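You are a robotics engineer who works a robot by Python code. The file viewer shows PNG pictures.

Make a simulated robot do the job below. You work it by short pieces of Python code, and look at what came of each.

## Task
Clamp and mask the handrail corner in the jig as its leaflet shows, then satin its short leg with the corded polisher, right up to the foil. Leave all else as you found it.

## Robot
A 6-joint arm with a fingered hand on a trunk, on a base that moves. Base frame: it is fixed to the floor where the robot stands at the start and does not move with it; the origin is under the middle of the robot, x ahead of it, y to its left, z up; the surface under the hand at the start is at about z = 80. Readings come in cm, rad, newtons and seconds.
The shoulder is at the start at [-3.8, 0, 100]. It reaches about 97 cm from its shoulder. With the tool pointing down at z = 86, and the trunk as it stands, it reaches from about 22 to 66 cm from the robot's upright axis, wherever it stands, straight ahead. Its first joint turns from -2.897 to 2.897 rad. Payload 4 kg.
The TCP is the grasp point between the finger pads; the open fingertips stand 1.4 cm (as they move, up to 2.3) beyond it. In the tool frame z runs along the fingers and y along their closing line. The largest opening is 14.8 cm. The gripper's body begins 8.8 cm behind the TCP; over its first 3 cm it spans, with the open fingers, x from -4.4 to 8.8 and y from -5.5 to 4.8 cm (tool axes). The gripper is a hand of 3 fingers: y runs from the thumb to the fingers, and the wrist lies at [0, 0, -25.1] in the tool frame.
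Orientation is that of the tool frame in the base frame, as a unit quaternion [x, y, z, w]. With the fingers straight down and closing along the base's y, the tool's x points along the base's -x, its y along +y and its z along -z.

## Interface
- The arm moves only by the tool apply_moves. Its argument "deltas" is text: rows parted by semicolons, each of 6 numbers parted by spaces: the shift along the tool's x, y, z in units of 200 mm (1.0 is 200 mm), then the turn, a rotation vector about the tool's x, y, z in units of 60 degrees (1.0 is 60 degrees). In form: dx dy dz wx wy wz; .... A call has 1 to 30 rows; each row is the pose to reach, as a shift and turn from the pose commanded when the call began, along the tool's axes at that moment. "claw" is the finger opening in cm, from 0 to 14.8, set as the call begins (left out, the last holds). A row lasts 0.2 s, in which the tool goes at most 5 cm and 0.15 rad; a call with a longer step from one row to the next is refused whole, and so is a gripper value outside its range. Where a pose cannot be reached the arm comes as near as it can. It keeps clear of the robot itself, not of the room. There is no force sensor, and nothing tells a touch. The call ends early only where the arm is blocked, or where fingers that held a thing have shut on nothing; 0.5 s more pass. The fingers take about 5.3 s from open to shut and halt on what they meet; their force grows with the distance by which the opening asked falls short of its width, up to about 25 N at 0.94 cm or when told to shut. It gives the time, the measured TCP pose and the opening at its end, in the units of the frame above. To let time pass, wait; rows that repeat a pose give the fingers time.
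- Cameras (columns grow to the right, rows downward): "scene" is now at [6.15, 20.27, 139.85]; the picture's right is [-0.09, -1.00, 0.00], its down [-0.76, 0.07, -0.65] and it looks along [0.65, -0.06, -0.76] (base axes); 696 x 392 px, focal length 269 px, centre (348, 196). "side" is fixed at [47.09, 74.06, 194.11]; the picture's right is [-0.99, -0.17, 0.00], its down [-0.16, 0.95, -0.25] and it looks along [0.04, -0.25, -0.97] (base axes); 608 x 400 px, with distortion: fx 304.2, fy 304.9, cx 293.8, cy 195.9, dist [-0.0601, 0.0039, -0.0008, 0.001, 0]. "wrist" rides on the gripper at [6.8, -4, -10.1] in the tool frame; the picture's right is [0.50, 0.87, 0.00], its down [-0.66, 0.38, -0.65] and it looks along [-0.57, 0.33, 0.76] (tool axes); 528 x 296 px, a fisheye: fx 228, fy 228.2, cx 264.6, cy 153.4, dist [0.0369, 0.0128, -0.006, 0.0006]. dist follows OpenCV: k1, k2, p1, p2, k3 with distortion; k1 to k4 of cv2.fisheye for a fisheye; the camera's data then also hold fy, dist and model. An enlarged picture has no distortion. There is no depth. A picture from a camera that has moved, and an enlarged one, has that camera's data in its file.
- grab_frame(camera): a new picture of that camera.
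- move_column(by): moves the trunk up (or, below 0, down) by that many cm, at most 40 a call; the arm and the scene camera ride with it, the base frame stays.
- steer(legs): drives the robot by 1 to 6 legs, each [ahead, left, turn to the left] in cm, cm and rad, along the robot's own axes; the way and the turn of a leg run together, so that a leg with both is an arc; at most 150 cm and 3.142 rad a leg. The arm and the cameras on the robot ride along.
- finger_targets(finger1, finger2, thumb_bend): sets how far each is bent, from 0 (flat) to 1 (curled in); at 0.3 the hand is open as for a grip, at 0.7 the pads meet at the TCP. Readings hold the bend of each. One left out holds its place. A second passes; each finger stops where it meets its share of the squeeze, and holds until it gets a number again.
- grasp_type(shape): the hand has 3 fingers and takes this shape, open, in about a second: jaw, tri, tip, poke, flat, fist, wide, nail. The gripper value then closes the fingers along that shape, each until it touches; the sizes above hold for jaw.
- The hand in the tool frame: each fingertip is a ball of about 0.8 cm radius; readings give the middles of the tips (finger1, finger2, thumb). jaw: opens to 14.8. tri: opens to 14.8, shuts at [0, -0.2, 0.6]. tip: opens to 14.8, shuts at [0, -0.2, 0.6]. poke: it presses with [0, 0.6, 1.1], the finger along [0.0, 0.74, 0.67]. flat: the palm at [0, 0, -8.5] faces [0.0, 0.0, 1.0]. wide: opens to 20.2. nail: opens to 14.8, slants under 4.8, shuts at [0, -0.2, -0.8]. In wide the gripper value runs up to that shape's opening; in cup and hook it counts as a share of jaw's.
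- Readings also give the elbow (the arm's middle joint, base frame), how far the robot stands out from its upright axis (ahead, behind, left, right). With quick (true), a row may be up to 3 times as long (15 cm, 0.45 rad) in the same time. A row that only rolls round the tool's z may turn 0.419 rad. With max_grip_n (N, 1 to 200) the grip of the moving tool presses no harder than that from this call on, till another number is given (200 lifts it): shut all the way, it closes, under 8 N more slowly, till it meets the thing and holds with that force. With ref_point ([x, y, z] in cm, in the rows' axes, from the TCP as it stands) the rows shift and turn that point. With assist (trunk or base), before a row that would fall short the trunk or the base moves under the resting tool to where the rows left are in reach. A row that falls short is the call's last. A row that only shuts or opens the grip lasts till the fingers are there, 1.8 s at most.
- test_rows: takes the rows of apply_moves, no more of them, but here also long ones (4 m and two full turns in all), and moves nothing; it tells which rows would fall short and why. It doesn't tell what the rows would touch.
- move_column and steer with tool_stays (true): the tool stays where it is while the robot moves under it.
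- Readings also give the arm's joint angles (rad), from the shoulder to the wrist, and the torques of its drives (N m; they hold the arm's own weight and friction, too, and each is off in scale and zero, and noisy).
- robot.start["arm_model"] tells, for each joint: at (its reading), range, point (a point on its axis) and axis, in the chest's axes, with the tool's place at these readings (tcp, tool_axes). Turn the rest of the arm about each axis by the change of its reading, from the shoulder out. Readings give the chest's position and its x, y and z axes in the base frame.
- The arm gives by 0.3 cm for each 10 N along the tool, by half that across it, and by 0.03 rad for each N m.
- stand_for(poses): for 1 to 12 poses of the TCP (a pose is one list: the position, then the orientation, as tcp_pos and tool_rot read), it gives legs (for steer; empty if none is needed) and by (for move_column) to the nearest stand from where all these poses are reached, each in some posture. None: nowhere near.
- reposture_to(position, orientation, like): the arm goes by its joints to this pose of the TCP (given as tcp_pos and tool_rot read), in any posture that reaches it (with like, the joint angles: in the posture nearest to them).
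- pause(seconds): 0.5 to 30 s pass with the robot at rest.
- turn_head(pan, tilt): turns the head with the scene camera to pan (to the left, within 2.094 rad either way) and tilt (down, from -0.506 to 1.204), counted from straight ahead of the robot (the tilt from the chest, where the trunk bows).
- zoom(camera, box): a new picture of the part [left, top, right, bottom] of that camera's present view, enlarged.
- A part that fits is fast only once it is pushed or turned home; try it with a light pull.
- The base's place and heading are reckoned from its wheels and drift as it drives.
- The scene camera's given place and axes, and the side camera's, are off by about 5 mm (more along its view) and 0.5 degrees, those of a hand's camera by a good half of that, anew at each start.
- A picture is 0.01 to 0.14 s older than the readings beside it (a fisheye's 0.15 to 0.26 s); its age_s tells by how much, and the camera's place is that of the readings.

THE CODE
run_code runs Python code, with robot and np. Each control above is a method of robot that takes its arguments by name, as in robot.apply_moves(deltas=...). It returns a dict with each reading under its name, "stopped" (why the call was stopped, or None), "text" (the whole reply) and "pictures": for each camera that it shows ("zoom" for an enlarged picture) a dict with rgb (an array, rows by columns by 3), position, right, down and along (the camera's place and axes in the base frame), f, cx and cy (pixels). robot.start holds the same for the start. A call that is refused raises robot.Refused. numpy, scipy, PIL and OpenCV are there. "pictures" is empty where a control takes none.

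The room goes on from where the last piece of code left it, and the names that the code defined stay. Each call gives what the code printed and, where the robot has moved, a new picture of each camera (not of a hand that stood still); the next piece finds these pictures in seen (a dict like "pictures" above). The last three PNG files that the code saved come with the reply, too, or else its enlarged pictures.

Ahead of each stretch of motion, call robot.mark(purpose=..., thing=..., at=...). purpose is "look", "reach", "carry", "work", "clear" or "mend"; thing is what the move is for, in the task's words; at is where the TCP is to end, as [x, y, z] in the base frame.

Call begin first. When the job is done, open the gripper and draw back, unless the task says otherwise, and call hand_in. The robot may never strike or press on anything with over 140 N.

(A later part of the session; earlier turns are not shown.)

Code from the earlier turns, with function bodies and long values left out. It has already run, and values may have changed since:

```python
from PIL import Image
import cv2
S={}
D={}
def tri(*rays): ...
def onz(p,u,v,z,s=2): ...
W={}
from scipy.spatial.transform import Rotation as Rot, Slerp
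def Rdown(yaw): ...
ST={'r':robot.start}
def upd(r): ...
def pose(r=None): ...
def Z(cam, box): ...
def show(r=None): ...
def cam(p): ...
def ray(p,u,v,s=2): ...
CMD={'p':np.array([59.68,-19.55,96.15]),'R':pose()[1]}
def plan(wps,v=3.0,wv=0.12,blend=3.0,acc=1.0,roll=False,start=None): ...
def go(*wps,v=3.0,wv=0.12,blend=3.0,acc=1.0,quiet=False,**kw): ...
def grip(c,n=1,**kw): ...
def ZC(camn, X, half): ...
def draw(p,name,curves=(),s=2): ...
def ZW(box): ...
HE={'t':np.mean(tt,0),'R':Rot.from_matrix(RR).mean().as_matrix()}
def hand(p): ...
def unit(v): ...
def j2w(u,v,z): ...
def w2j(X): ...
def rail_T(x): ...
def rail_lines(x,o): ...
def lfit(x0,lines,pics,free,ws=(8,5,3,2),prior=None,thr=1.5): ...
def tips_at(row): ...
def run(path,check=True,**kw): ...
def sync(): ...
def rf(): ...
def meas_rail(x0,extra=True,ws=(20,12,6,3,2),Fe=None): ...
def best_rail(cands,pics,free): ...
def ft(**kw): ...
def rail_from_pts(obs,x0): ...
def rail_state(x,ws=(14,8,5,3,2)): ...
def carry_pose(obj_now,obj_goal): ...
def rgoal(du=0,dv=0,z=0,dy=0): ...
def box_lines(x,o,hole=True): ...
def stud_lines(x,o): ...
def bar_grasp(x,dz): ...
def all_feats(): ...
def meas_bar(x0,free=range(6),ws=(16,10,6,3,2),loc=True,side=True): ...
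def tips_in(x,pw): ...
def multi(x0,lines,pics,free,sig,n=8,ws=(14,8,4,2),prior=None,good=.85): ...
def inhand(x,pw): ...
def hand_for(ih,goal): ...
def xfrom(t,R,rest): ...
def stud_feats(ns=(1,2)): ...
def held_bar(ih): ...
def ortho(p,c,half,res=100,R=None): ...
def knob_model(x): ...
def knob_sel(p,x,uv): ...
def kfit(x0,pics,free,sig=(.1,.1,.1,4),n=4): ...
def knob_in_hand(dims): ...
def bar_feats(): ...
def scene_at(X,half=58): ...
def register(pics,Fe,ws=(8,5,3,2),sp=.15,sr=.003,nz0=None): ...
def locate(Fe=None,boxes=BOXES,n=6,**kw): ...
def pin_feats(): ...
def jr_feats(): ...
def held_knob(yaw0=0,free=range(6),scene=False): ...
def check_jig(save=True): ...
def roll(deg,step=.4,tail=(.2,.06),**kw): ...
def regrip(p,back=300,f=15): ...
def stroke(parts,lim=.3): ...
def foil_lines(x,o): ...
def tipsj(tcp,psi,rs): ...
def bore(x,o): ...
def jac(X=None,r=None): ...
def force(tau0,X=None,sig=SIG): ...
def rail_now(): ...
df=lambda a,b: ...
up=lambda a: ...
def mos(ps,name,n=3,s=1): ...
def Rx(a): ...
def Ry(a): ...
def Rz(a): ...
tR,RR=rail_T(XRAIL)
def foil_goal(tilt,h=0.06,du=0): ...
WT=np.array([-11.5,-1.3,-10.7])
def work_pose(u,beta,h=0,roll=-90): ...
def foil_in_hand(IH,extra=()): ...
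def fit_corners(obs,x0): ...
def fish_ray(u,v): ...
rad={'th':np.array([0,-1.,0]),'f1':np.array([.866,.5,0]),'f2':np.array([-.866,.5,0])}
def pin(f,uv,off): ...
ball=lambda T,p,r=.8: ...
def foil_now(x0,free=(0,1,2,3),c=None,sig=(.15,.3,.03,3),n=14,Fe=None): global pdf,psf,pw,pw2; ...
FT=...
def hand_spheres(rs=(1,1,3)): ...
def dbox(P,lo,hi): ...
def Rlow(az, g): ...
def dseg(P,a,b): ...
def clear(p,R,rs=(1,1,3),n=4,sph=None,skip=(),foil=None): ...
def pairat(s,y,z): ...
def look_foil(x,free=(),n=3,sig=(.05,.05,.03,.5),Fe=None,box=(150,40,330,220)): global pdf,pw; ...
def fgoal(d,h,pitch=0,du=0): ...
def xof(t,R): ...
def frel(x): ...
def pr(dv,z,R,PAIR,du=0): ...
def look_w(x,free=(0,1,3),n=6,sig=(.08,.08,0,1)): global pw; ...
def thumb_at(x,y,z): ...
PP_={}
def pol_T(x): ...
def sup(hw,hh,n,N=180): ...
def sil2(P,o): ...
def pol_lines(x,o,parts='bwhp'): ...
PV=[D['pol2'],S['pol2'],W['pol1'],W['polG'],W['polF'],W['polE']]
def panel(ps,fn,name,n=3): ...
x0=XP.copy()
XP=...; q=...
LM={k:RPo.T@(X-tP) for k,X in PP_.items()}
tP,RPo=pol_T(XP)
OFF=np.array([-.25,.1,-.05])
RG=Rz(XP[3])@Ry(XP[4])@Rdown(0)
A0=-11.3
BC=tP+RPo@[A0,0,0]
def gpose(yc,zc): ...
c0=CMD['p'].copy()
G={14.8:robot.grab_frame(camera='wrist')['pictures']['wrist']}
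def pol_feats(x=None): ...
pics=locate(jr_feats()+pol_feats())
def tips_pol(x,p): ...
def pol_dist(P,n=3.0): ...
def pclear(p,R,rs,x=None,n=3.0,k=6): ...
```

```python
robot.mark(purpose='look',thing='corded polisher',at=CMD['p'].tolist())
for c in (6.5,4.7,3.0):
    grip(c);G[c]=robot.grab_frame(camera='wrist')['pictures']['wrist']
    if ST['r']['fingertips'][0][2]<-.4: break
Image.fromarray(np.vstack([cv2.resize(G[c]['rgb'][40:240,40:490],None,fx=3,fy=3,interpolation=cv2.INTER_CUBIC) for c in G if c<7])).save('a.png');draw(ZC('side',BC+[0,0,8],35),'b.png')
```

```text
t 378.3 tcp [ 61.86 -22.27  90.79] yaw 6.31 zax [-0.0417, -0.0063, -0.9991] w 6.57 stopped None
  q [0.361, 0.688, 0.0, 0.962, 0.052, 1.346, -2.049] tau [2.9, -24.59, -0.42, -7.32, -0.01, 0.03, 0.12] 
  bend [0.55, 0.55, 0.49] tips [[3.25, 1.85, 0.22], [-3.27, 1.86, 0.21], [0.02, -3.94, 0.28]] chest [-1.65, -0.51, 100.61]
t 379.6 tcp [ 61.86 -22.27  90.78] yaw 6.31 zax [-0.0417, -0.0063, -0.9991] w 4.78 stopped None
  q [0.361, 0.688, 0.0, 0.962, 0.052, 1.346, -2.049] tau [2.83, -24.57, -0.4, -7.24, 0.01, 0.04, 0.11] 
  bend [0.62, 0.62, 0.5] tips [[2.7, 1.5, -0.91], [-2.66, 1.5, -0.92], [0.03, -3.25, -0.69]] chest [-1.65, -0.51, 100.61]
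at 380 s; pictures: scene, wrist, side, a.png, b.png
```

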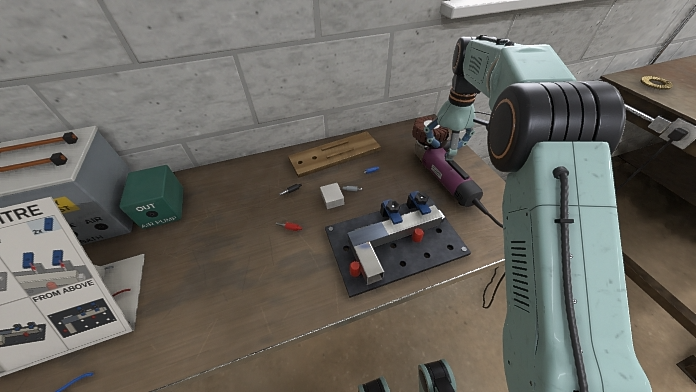

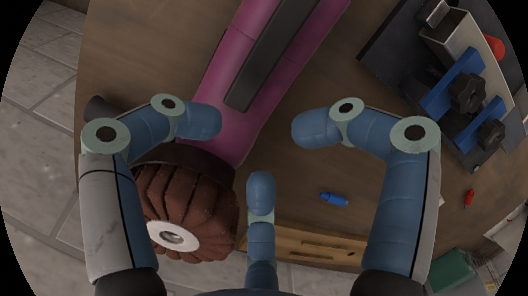

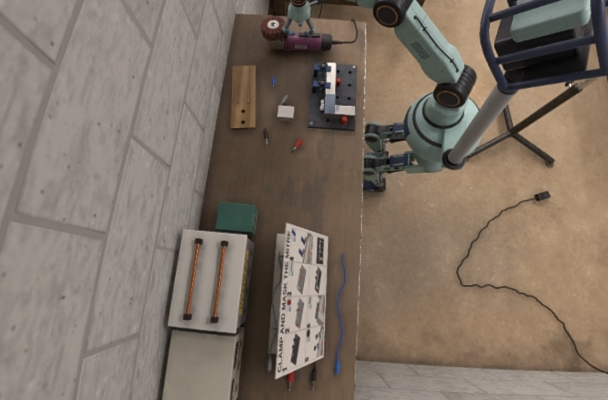

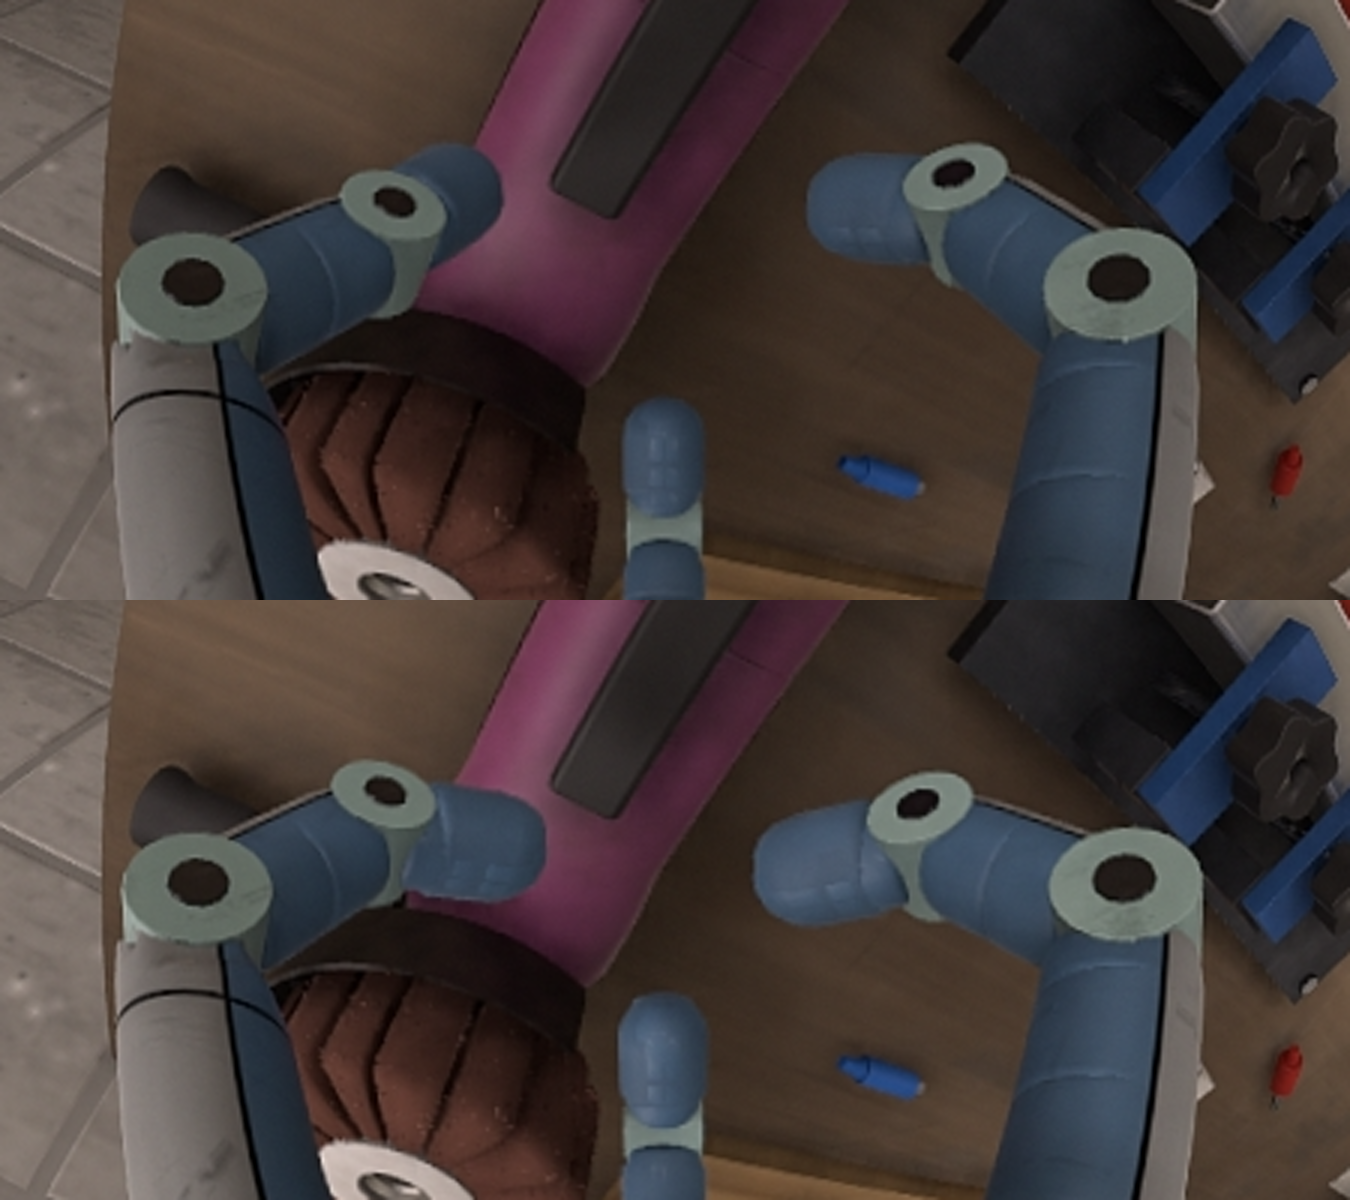

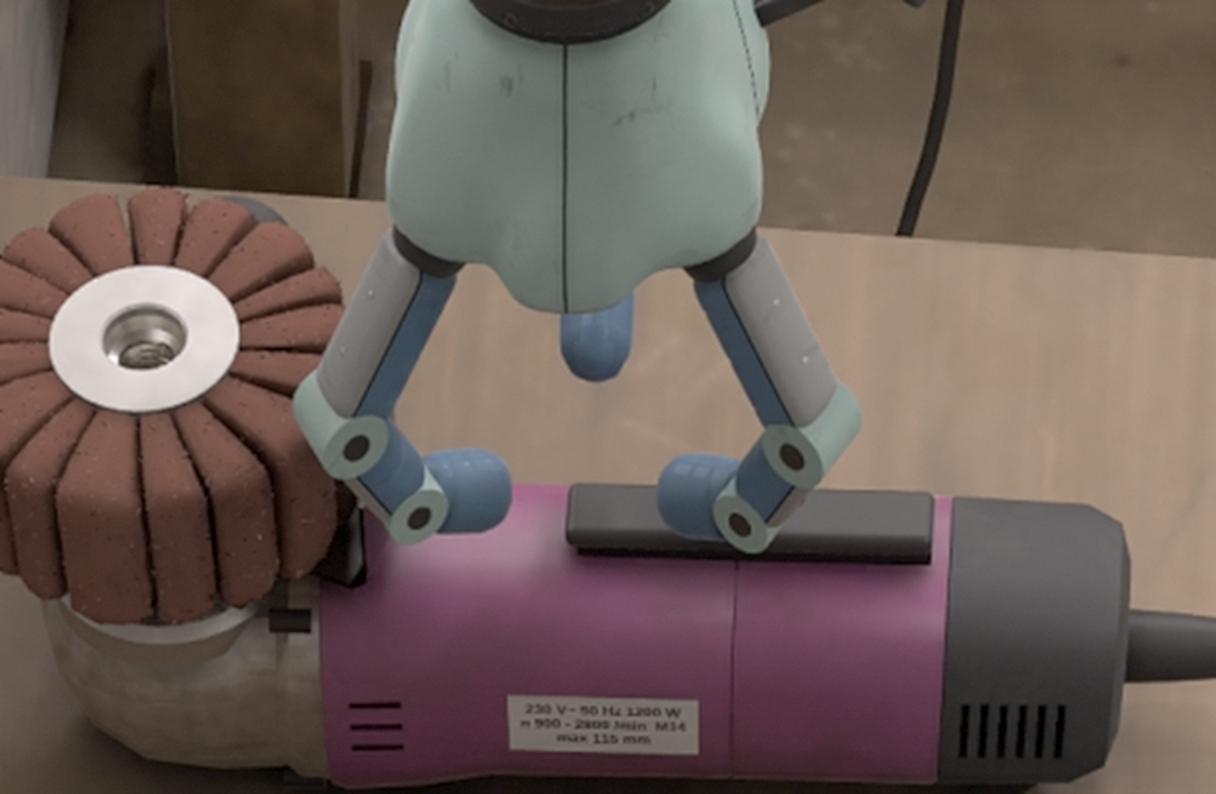

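```python
NT={'f':{},'th':{}}
for c,th,f1,tt,tf in ((6.55,((171.2,106.8),(103.5,133.5)),((357.2,97.2),(411.8,132.2)),(3.94,.28),(3.75,.22)),(4.78,((167.8,102.8),(105.5,133.2)),((345.2,107.2),(413.8,132.2)),(3.25,-.69),(3.07,-.91))):
    for f,key,(a,b),T_ in (('th','th',th,tt),('f1','f',f1,tf)):
        D_=pin(f,a,.8);M_=pin(f,b,.92);T_=np.array(T_);NT[key][c]=np.r_[T_,D_,M_]
        print(c,f,'distal',D_,'mid',M_,'len',np.linalg.norm(T_-D_).round(2),np.linalg.norm(D_-M_).round(2),'slant',np.degrees(np.arctan2(D_[0]-T_[0],T_[1]-D_[1])).round(1),np.degrees(np.arctan2(M_[0]-D_[0],D_[1]-M_[1])).round(1))
for key in NT:
    for rt in (4.8,5.55,8.2): NT[key][2*rt-1.6]=np.r_[rt,.6,[np.interp(rt,FT[key][:,0],FT[key][:,k]) for k in range(1,5)]]
def nail_spheres(c):
    nm,C,rr=hand_spheres();C=C.copy();i=0;out=[]
    for f in ('f1','f2','th'):
        Tb=NT['th' if f=='th' else 'f'];ks=sorted(Tb);a=np.array([np.interp(c,ks,[Tb[k][j] for k in ks]) for j in range(6)]);P=[a[:2],a[2:4],a[4:],np.array((3.6,-9.7))]
        for k in range(3):
            for s in np.linspace(0,1,5): x=P[k]+(P[k+1]-P[k])*s;C[i]=rad[f]*x[0]+[0,0,x[1]];i+=1
        i+=2
    return nm,C,np.array([.85 if a[:2] in('f1','f2','th') else b for a,b in zip(nm,rr)])
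def pclear(p,R,sph,T=None,n=3.0,k=6):
    t,Rp=pol_T(XP) if T is None else T;nm,C,rr=sph;P=(p+C@R.T-t)@Rp;o={}
    for key,d in pol_dist(P,n).items():
        for i,v in enumerate(d-rr):
            kk=(key,nm[i][:2]);o[kk]=min(o.get(kk,(99,)),(round(float(v),2),key,nm[i]))
    return sorted(o.values())[:k]
for c in (9,8,7.2,6.55,5.7,4.78):
    sph=nail_spheres(c);low=min((gpose(0,0)+OFF+sph[1]@RG.T)[:,2]-sph[2]);zc=-(low-80.03-.05)
    for n in (2,3):
        best=max((pclear(gpose(y,zc)+OFF,RG,sph,n=n,k=4),y) for y in np.arange(-1.8,-.5,.1));print(c,'zc %.2f'%zc,'n',n,'yc %.1f'%best[1],best[0])
for zc in (-4,-4.4,-4.8):
    for n in (2,3):
        best=max((pclear(gpose(y,zc)+OFF,RG,sph,n=n,k=5),y) for y in np.arange(-1.8,-.5,.1));print('zc',zc,n,'yc %.1f'%best[1],best[0])
```

```text
6.55 th distal [ 4.97 -1.64] mid [ 6.52 -4.76] len 2.18 3.49 slant 28.1 26.5
6.55 f1 distal [ 5.5  -1.27] mid [ 6.39 -4.68] len 2.3 3.52 slant 49.5 14.7
4.78 th distal [ 5.2  -1.47] mid [ 6.47 -4.71] len 2.1 3.49 slant 68.3 21.4
4.78 f1 distal [ 4.79 -1.61] mid [ 6.45 -4.71] len 1.85 3.52 slant 67.9 28.2
9 zc -2.05 n 2 yc -1.5 [(0.37, 'body', 'th0'), (0.44, 'body', 'f20'), (0.84, 'body', 'f10'), (1.3, 'guard', 'f22')]
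9 zc -2.05 n 3 yc -1.6 [(0.22, 'body', 'th0'), (0.29, 'body', 'f20'), (0.72, 'body', 'f10'), (1.4, 'guard', 'f22')]
8 zc -2.07 n 2 yc -1.3 [(0.07, 'body', 'f20'), (0.13, 'body', 'th0'), (0.47, 'body', 'f10'), (1.09, 'guard', 'f22')]
8 zc -2.07 n 3 yc -1.4 [(-0.11, 'body', 'f20'), (-0.05, 'body', 'th0'), (0.32, 'body', 'f10'), (1.18, 'guard', 'f22')]
7.2 zc -2.30 n 2 yc -1.3 [(-0.08, 'body', 'th0'), (-0.06, 'body', 'f20'), (0.33, 'body', 'f10'), (1.11, 'guard', 'f22')]
7.2 zc -2.30 n 3 yc -1.4 [(-0.35, 'body', 'th0'), (-0.26, 'body', 'f20'), (0.11, 'body', 'f10'), (1.21, 'guard', 'f22')]
6.55 zc -2.49 n 2 yc -1.2 [(-0.23, 'body', 'f20'), (-0.18, 'body', 'th0'), (0.12, 'body', 'f10'), (1.07, 'guard', 'f22')]
6.55 zc -2.49 n 3 yc -1.3 [(-0.52, 'body', 'th0'), (-0.44, 'body', 'f20'), (-0.14, 'body', 'f10'), (1.15, 'guard', 'f22')]
5.7 zc -3.03 n 2 yc -1.3 [(-0.24, 'body', 'th0'), (-0.19, 'body', 'f21'), (0.14, 'body', 'f10'), (1.11, 'guard', 'f22')]
5.7 zc -3.03 n 3 yc -1.2 [(-0.56, 'body', 'f20'), (-0.55, 'body', 'th0'), (-0.31, 'body', 'f10'), (1.04, 'guard', 'f22')]
4.78 zc -3.54 n 2 yc -1.2 [(-0.39, 'body', 'th0'), (-0.33, 'body', 'f21'), (-0.11, 'body', 'f10'), (0.9, 'paddle', 'body12')]
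4.78 zc -3.54 n 3 yc -1.1 [(-0.7, 'body', 'th0'), (-0.69, 'body', 'f20'), (-0.54, 'body', 'f10'), (0.88, 'paddle', 'body12')]
zc -4 2 yc -1.4 [(-0.11, 'body', 'th0'), (-0.01, 'body', 'f21'), (0.36, 'body', 'f10'), (0.47, 'paddle', 'body12'), (0.9, 'paddle', 'palm')]
zc -4 3 yc -1.3 [(-0.38, 'body', 'th0'), (-0.34, 'body', 'f21'), (-0.06, 'body', 'f10'), (0.45, 'paddle', 'body12'), (0.92, 'paddle', 'palm')]
zc -4.4 2 yc -1.6 [(0.13, 'paddle', 'body12'), (0.16, 'body', 'th0'), (0.28, 'body', 'f21'), (0.46, 'paddle', 'palm'), (0.68, 'body', 'f11')]
zc -4.4 3 yc -1.5 [(-0.07, 'body', 'th0'), (-0.04, 'body', 'f21'), (0.1, 'paddle', 'body12'), (0.38, 'body', 'f10'), (0.49, 'paddle', 'palm')]
zc -4.8 2 yc -1.8 [(-0.2, 'paddle', 'body12'), (0.03, 'paddle', 'palm'), (0.13, 'body', 'th2'), (0.27, 'paddle', 'th2'), (0.51, 'body', 'f22')]
zc -4.8 3 yc -1.7 [(-0.23, 'paddle', 'body12'), (-0.15, 'body', 'th2'), (0.05, 'paddle', 'palm'), (0.27, 'body', 'f21'), (0.33, 'paddle', 'th2')]
at 380 s; pictures: none, as the robot has not moved
```

```python
import inspect,time
print(LM, XP, BC, WT, NT)
from PIL import Image
for c in ('scene','side','wrist'):
    p=robot.grab_frame(camera=c)['pictures'][c]; Image.fromarray(p['rgb']).resize((p['rgb'].shape[1]*2,p['rgb'].shape[0]*2)).save(c+'.png')
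```

```text
{'pFL': array([-10.65,   0.8 ,   4.07]), 'pFR': array([-10.68,  -0.76,   4.02]), 'pRL': array([-19.94,   0.79,   4.11]), 'pRR': array([-19.9 ,  -0.79,   4.02]), 'lTF': array([-9.1 ,  3.  ,  0.78]), 'lBF': array([-9.12,  3.09, -0.9 ]), 'lTR': array([-14.13,   3.13,   0.91]), 'lBR': array([-14.12,   3.06,  -0.92]), 'hub': array([ 0.02, -0.06,  8.64]), 'gLo': array([-5.29,  2.37,  3.61]), 'gHi': array([-5.64,  2.67,  6.27])} [ 72.73 -22.5   83.29   6.14   2.48   4.36   3.04   3.01   3.2    5.26   4.62   8.74   2.39   4.06 -10.6  -20.     0.85   5.7    6.3 ] [ 61.51 -23.7   83.78] [-11.5  -1.3 -10.7] {'f': {6.55: array([ 3.75,  0.22,  5.5 , -1.27,  6.39, -4.68]), 4.78: array([ 3.07, -0.91,  4.79, -1.61,  6.45, -4.71]), 8.0: array([ 4.8 ,  0.6 ,  6.08, -1.27,  6.43, -4.77]), 9.5: array([ 5.55,  0.6 ,  6.66, -1.37,  6.64, -4.94]), 14.799999999999999: array([ 8.2 ,  0.6 ,  8.3 , -1.65,  7.  , -5.  ])}, 'th': {6.55: array([ 3.94,  0.28,  4.97, -1.64,  6.52, -4.76]), 4.78: array([ 3.25, -0.69,  5.2 , -1.47,  6.47, -4.71]), 8.0: array([ 4.8 ,  0.6 ,  5.33, -1.6 ,  6.58, -4.83]), 9.5: array([ 5.55,  0.6 ,  6.01, -1.67,  6.82, -4.98]), 14.799999999999999: array([ 8.2 ,  0.6 ,  7.8 , -1.65,  7.1 , -5.1 ])}}
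at 380 s; pictures: scene.png, side.png, wrist.png
```

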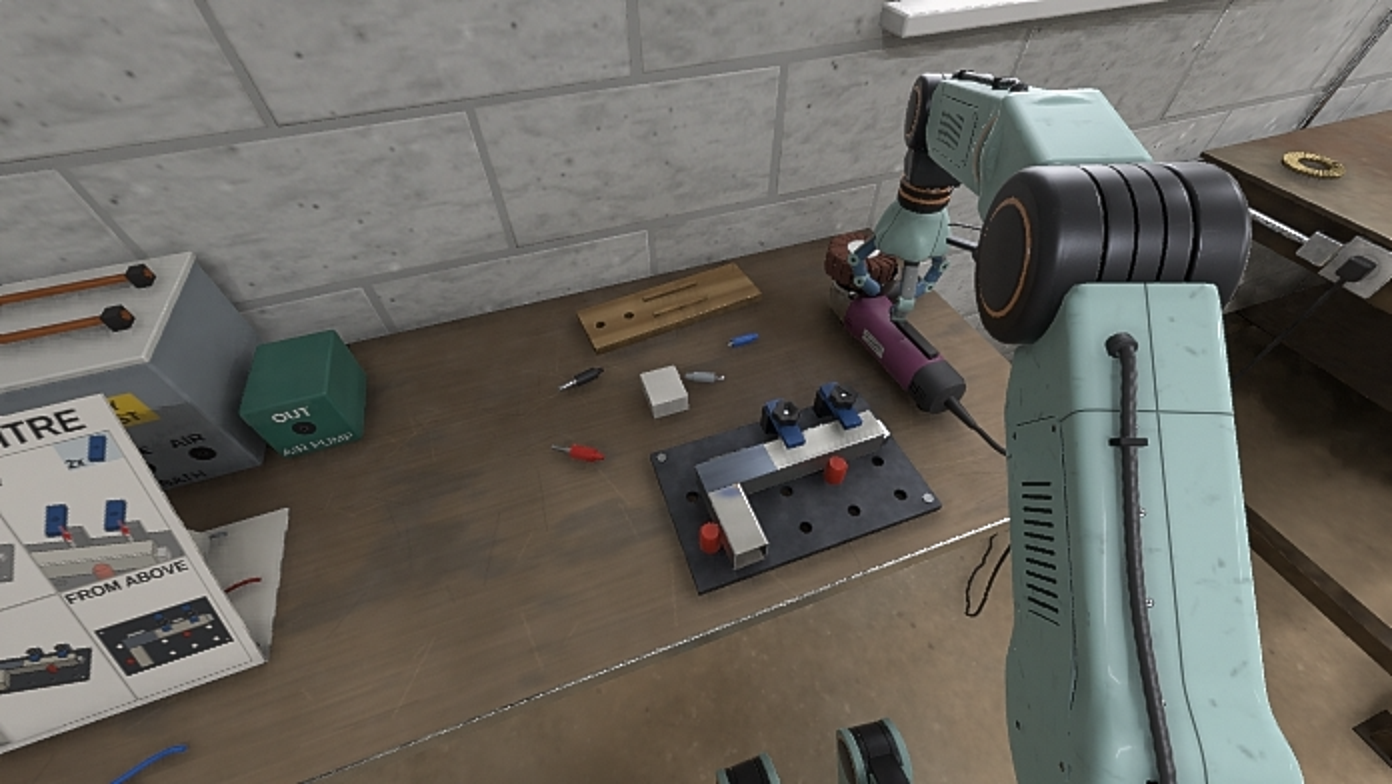

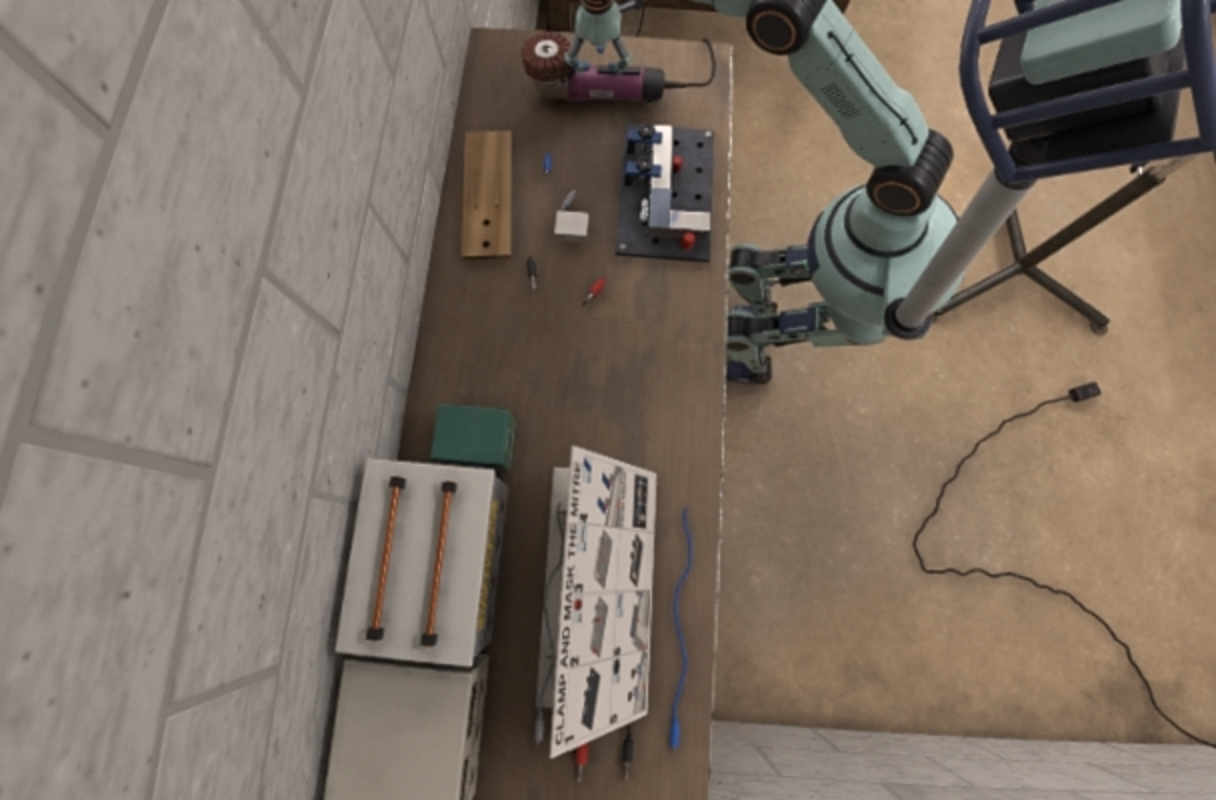

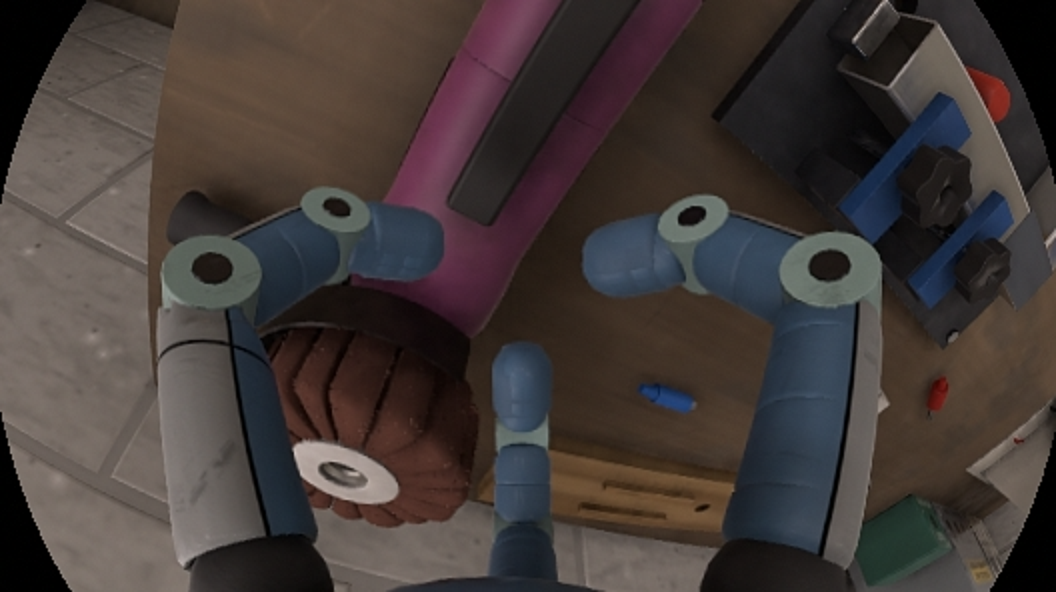

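```python
def benchclr(p,R,sph):
    nm,C,rr=sph;z=(p+C@R.T)[:,2]-rr-80.03;i=z.argmin();return round(float(z[i]),2),nm[i]
for c,yc,zc in [(4.78,-1.5,7),(7,-1.5,7),(8,-1.5,7),(9,-1.6,5),(10.8,-1.65,4),(10.8,-1.65,2),(10.8,-1.65,1),(10.8,-1.65,0),(10.8,-1.65,-1),(10.8,-1.6,-1.9),(9,-1.55,-1.95),(8,-1.4,-1.97),(7.2,-1.35,-2.2),(6.55,-1.25,-2.4),(5.7,-1.25,-2.9),(4.78,-1.3,-3.45)]:
    p=gpose(yc,zc)+OFF;s=nail_spheres(c);print(c,yc,zc,p.round(2),benchclr(p,RG,s),pclear(p,RG,s,k=5))
```

```text
4.78 -1.5 7 [ 61.65 -22.18  90.77] (10.58, 'th0') [(2.19, 'wheel', 'f21'), (2.25, 'guard', 'f20'), (2.9, 'paddle', 'th0'), (3.69, 'paddle', 'f10'), (3.96, 'body', 'th0')]
7 -1.5 7 [ 61.65 -22.18  90.77] (9.4, 'f20') [(1.59, 'guard', 'f20'), (1.91, 'wheel', 'f21'), (2.21, 'paddle', 'th0'), (3.08, 'body', 'f20'), (3.09, 'paddle', 'f10')]
8 -1.5 7 [ 61.65 -22.18  90.77] (9.11, 'f20') [(1.44, 'guard', 'f20'), (1.79, 'wheel', 'f20'), (2.38, 'paddle', 'th0'), (2.88, 'body', 'f20'), (3.12, 'body', 'th0')]
9 -1.6 5 [ 61.55 -22.09  88.77] (7.09, 'f20') [(1.36, 'guard', 'f20'), (1.4, 'body', 'f20'), (1.52, 'body', 'th0'), (1.63, 'wheel', 'f20'), (1.73, 'paddle', 'th0')]
10.8 -1.65 4 [ 61.5  -22.04  87.77] (6.06, 'f20') [(1.22, 'body', 'f20'), (1.41, 'body', 'th0'), (1.47, 'wheel', 'f20'), (1.64, 'guard', 'f20'), (1.66, 'body', 'f10')]
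10.8 -1.65 2 [ 61.42 -22.05  85.77] (4.06, 'f20') [(0.59, 'body', 'f20'), (0.7, 'body', 'th0'), (0.99, 'body', 'f10'), (1.49, 'wheel', 'f21'), (1.99, 'guard', 'f21')]
10.8 -1.65 1 [ 61.37 -22.06  84.78] (3.06, 'f20') [(0.47, 'body', 'f20'), (0.63, 'body', 'th0'), (0.87, 'body', 'f10'), (1.51, 'wheel', 'f21'), (1.75, 'guard', 'f22')]
10.8 -1.65 0 [ 61.33 -22.06  83.78] (2.06, 'f20') [(0.43, 'body', 'f20'), (0.68, 'body', 'th0'), (0.83, 'body', 'f10'), (1.52, 'wheel', 'f21'), (1.66, 'guard', 'f22')]
10.8 -1.65 -1 [ 61.29 -22.07  82.78] (1.07, 'f20') [(0.51, 'body', 'f20'), (0.8, 'body', 'th0'), (0.93, 'body', 'f10'), (1.54, 'guard', 'f22'), (1.69, 'wheel', 'f21')]
10.8 -1.6 -1.9 [ 61.25 -22.12  81.88] (0.17, 'f20') [(0.64, 'body', 'f20'), (0.94, 'body', 'th0'), (1.07, 'body', 'f10'), (1.43, 'guard', 'f22'), (1.8, 'wheel', 'f22')]
9 -1.55 -1.95 [ 61.26 -22.17  81.83] (0.15, 'f20') [(0.21, 'body', 'f20'), (0.25, 'body', 'th0'), (0.64, 'body', 'f10'), (1.35, 'guard', 'f22'), (1.84, 'wheel', 'f22')]
8 -1.4 -1.97 [ 61.27 -22.32  81.81] (0.15, 'f20') [(-0.14, 'body', 'f20'), (-0.07, 'body', 'th0'), (0.29, 'body', 'f10'), (1.18, 'guard', 'f22'), (1.82, 'wheel', 'f22')]
7.2 -1.35 -2.2 [ 61.27 -22.37  81.58] (0.15, 'f20') [(-0.35, 'body', 'th0'), (-0.33, 'body', 'f20'), (0.03, 'body', 'f10'), (1.15, 'guard', 'f22'), (1.78, 'guard', 'palm')]
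6.55 -1.25 -2.4 [ 61.27 -22.47  81.38] (0.14, 'f20') [(-0.52, 'body', 'f20'), (-0.52, 'body', 'th0'), (-0.22, 'body', 'f10'), (1.09, 'guard', 'f22'), (1.64, 'guard', 'palm')]
5.7 -1.25 -2.9 [ 61.25 -22.47  80.88] (0.18, 'th0') [(-0.68, 'body', 'th0'), (-0.57, 'body', 'f20'), (-0.35, 'body', 'f10'), (1.09, 'guard', 'f22'), (1.43, 'guard', 'palm')]
4.78 -1.3 -3.45 [ 61.22 -22.43  80.33] (0.14, 'th0') [(-0.88, 'body', 'th0'), (-0.58, 'body', 'f20'), (-0.47, 'body', 'f10'), (1.0, 'paddle', 'body12'), (1.11, 'guard', 'f22')]
at 380 s; pictures: none, as the robot has not moved
```

```python
robot.mark(purpose='reach',thing='corded polisher',at=gpose(-1.6,-1.7).round(1).tolist())
# slow enough for the fingers to open on the way
path=plan([(gpose(-1.6,4.6),RG)],v=.28,acc=.3)
path+=plan([(gpose(-1.65,1),RG),(gpose(-1.6,-1.6),RG)],v=1.0,acc=.5,start=path[-1])
print(len(path))
run(path,claw=10.8,max_grip_n=200);show();print(pose()[0]-CMD['p'])
tauE=np.array(ST['r']['joint torques'])
pics=locate(jr_feats()+pol_feats());tips_pol(XP,pics[0]);th,Rh=hand(pics[0]);print('hand-cmd',th-CMD['p'],Rot.from_matrix(Rh@RG.T).as_rotvec().round(4).tolist())
print(pclear(th,Rh,nail_spheres(10.8)),benchclr(th,Rh,nail_spheres(10.8)))
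p=ZC('scene',BC,45);draw(p,'a.png')
p=ZC('side',BC,45);draw(p,'b.png')
```

```text
19
t 383.8 tcp [ 61.53 -22.33  82.22] yaw 6.31 zax [-0.0417, -0.0063, -0.9991] w 10.63 stopped None
  q [0.354, 0.754, 0.0, 1.089, 0.054, 1.152, -2.053] tau [2.08, -25.29, -0.55, -6.78, 0.0, -0.04, 0.16] 
  bend [0.41, 0.41, 0.42] tips [[5.33, 3.09, 0.57], [-5.27, 3.13, 0.62], [0.03, -6.12, 0.59]] chest [-1.64, -0.52, 100.61]
[ 0.01 -0.11 -0.01]
locate [0.0811, 0.271, 0.0558, -0.0039, 0.005, 0.004] 391 0.77
tips in polisher [[-16.41, 4.44, -2.41], [-5.81, 4.55, -2.51], [-11.03, -4.71, -1.73]] palm [-11.01   2.11   6.85] tip z [81.94 81.38 81.68]
hand-cmd [0.   0.09 0.03] [-0.0023, 0.0042, 0.0082]
[(0.57, 'body', 'f20'), (0.9, 'body', 'f10'), (0.94, 'body', 'th0'), (1.33, 'guard', 'f22'), (1.56, 'wheel', 'f22'), (2.04, 'guard', 'palm')] (0.52, 'f20')
at 384 s; pictures: scene, wrist, side, a.png, b.png
```

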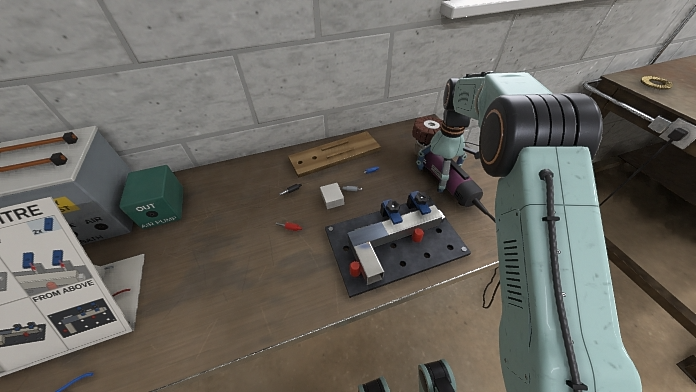

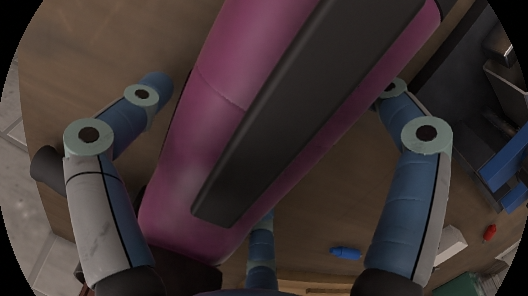

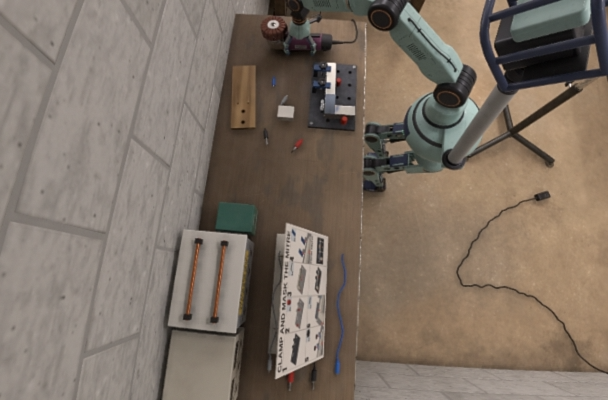

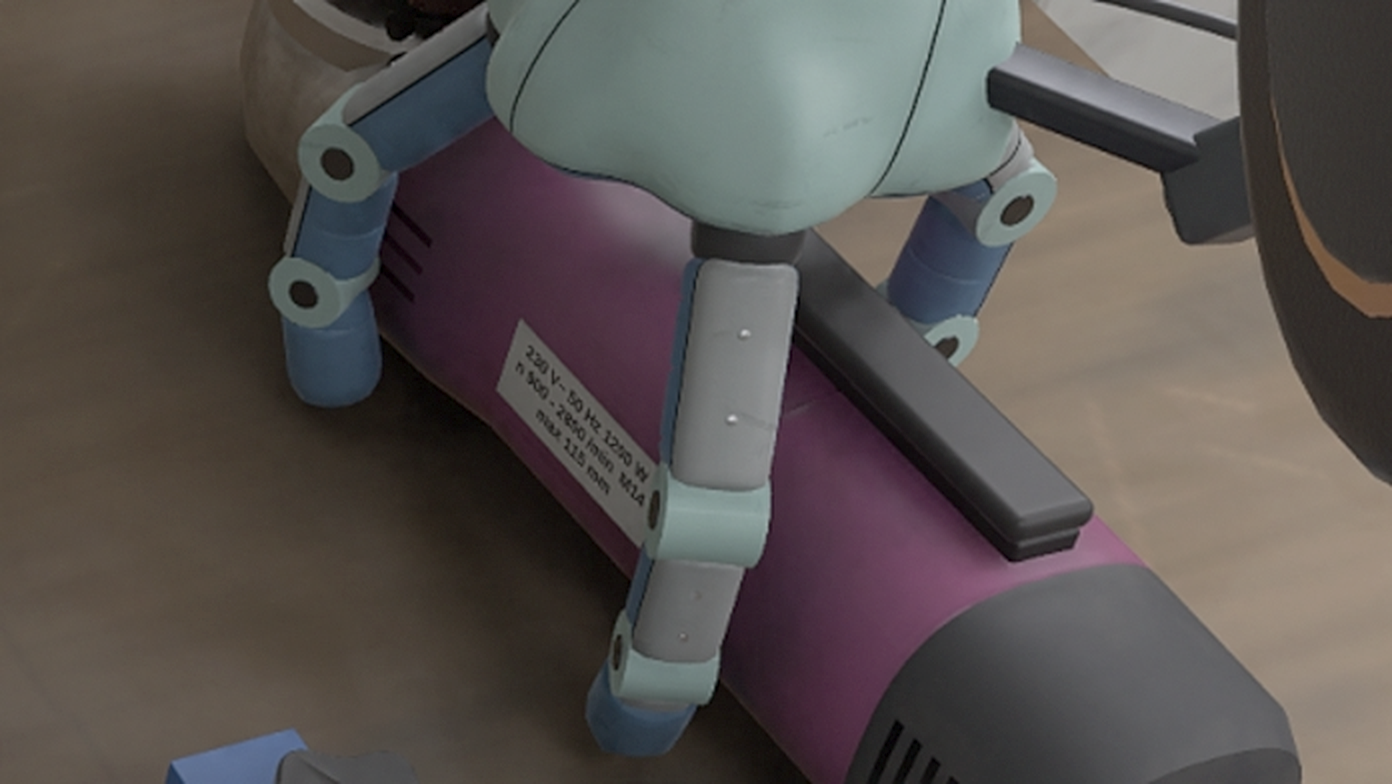

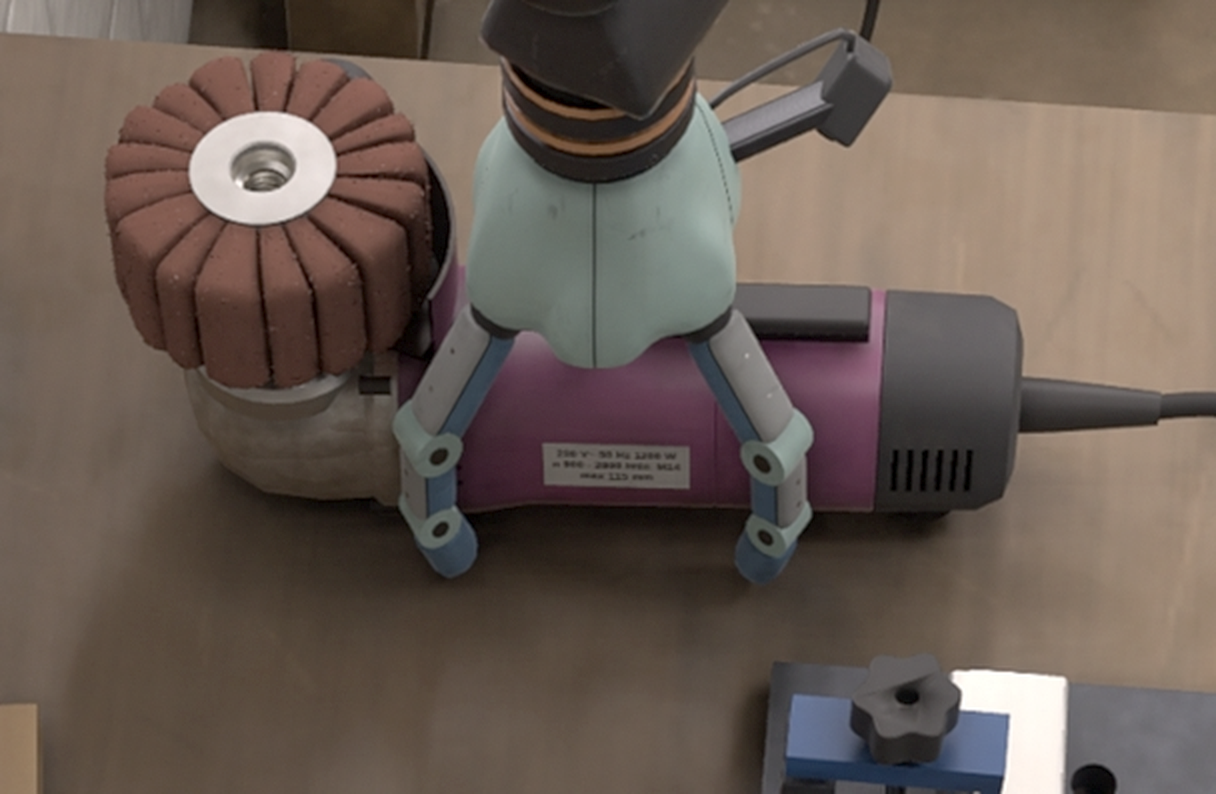

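```python
robot.mark(purpose='reach',thing='corded polisher',at=gpose(-1.3,-2.6).round(1).tolist())
go((gpose(-1.35,-2.0),RG),v=.09,acc=.1,claw=7.0)
print('F',force(tauE).round(1))
def pstate(x=None):
    pics=locate(jr_feats()+pol_feats());th,Rh=hand(pics[0]);tips_pol(XP,pics[0]);print('hand-cmd',th-CMD['p']);return pics
pics=pstate()
p=ZC('scene',BC,45);draw(p,'a.png')
p=ZC('side',BC,45);draw(p,'b.png')
```

```text
t 386.3 tcp [ 61.53 -22.42  81.97] yaw 6.31 zax [-0.0417, -0.0063, -0.9991] w 7.23 stopped None
  q [0.356, 0.757, 0.0, 1.089, 0.052, 1.147, -2.053] tau [4.89, -23.58, -0.5, -6.7, -0.36, -0.01, 0.07] 
  bend [0.58, 0.58, 0.49] tips [[2.35, 2.1, 0.23], [-2.42, 2.09, 0.34], [-0.04, -4.54, 0.54]] chest [-1.65, -0.49, 100.61]
  meas-cmd [0.   0.05 0.14] [-0.0016, -0.0013, 0.0029]
F [-0.8 -1.7 -1.5]
locate [0.0444, 0.1731, 0.032, -0.0038, 0.0009, 0.0017] 366 0.72
tips in polisher [[-13.48, 3.3, -2.26], [-8.71, 3.31, -2.37], [-11.04, -3.33, -2.03]] palm [-11.12   1.93   6.61] tip z [81.87 81.55 81.49]
hand-cmd [-0.06  0.15  0.18]
at 386 s; pictures: scene, wrist, side, a.png, b.png
```

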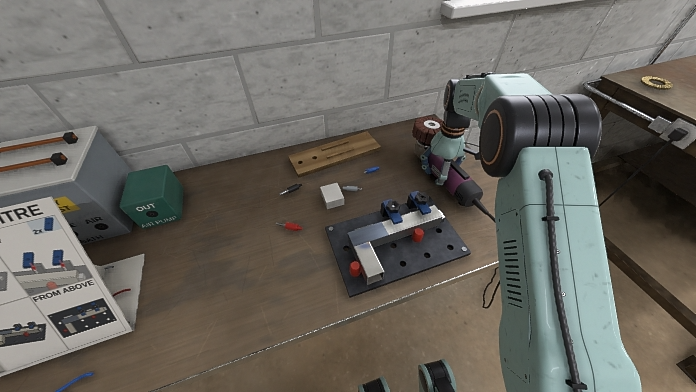

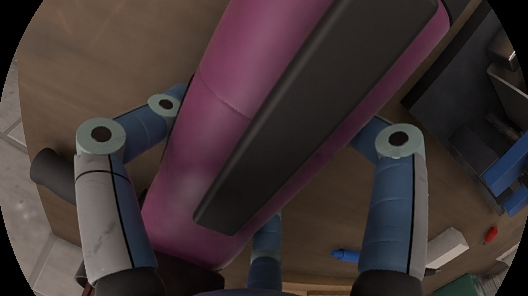

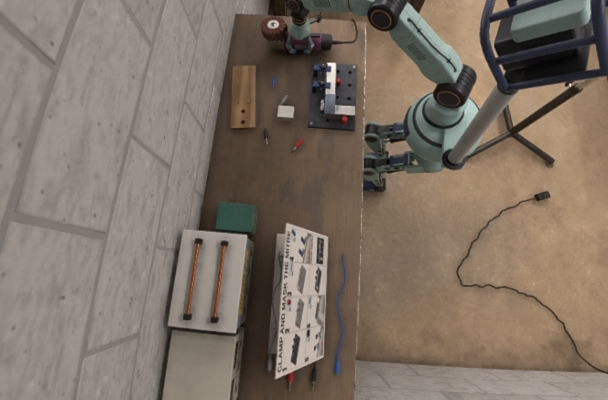

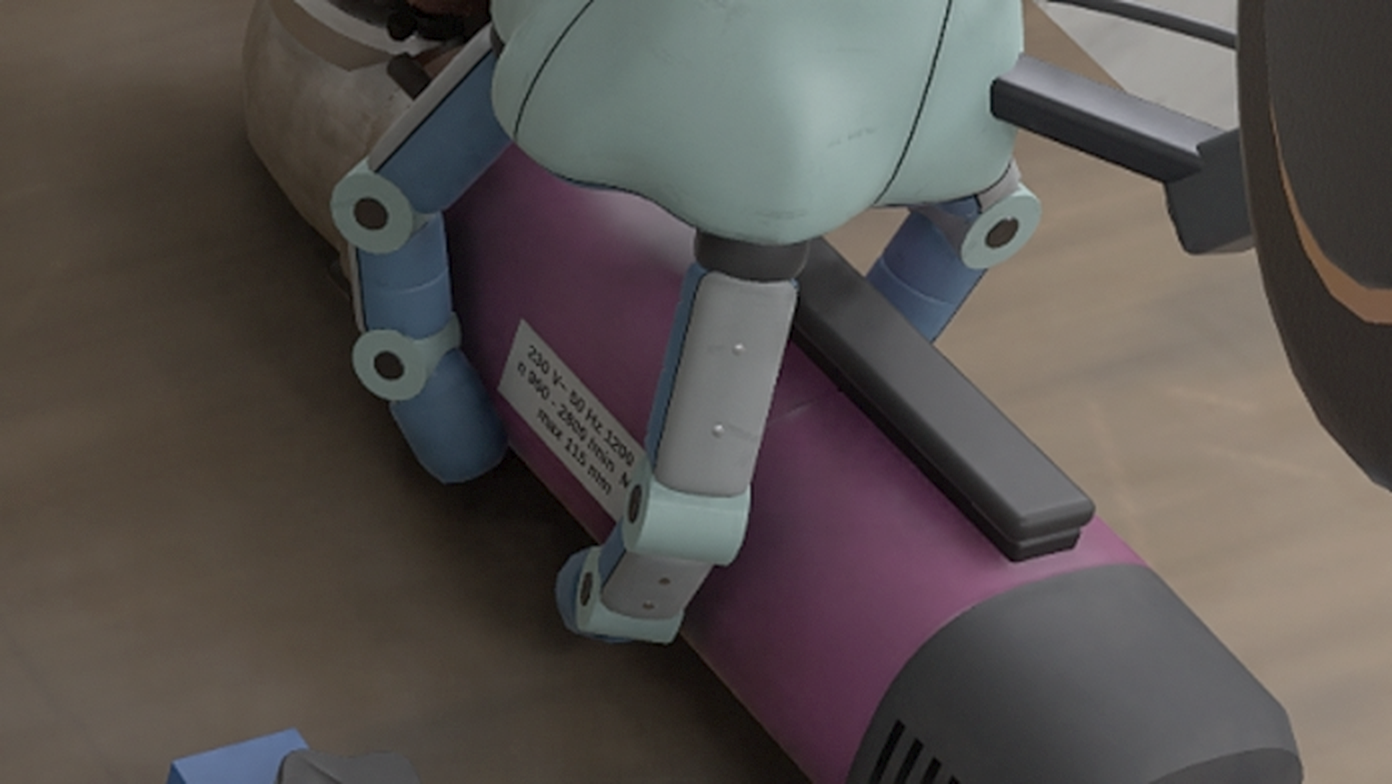

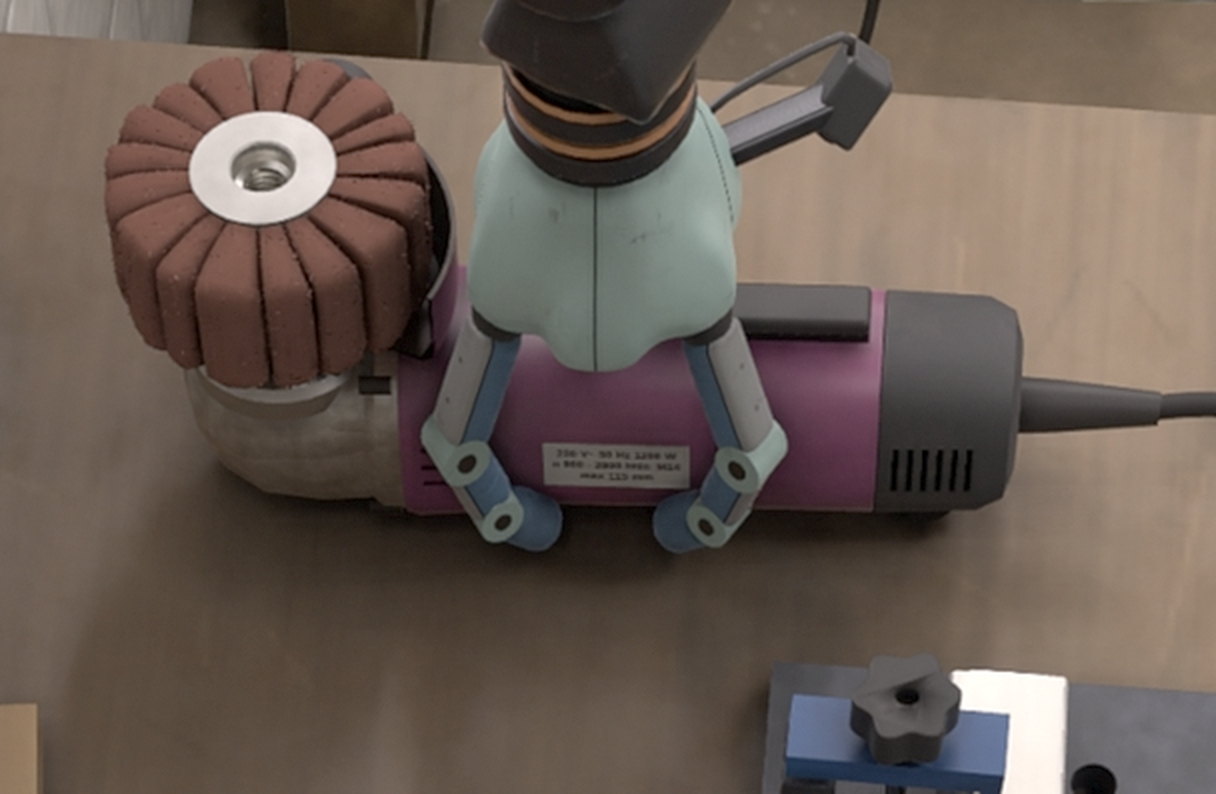

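```python
p=Z('wrist',[90,20,270,200]);draw(p,'a.png')
p=Z('wrist',[150,0,446,296]);draw(p,'b.png',pol_lines(XP,cam(p)[0],'bp'))
print(ST['r']['text'])
```

```text
time_s: 386.3
tcp_pos: [61.53, -22.42, 81.97]
tool_rot: [-0.055, 0.998, -0.002, -0.021]
gripper_width: 7.23
shape: nail
bend: [0.58, 0.58, 0.49]
fingertips: [[2.35, 2.1, 0.23], [-2.42, 2.09, 0.34], [-0.04, -4.54, 0.54]]
joint angles: [0.356, 0.757, 0.0, 1.089, 0.052, 1.147, -2.053]
joint torques: [4.89, -23.58, -0.5, -6.7, -0.36, -0.01, 0.07]
elbow: [32.03, -10.28, 119.08]
joints allow a turn about the tool's z of: [5.061, -0.873]
trunk travel left (down, up): [-15.0, 16.7]
robot x, y, heading: [4.9, -0.52, -0.003]
stands out: [62.9, 31.6, 35.1, 29.9]
chest position: [-1.65, -0.49, 100.61]
chest axes: [[0.9806, 0.0008, -0.1959], [-0.0008, 1.0, -0.0002], [0.1959, 0.0004, 0.9806]]
head pan, tilt: [-0.248, 0.86]
at 386 s; pictures: a.png, b.png
```

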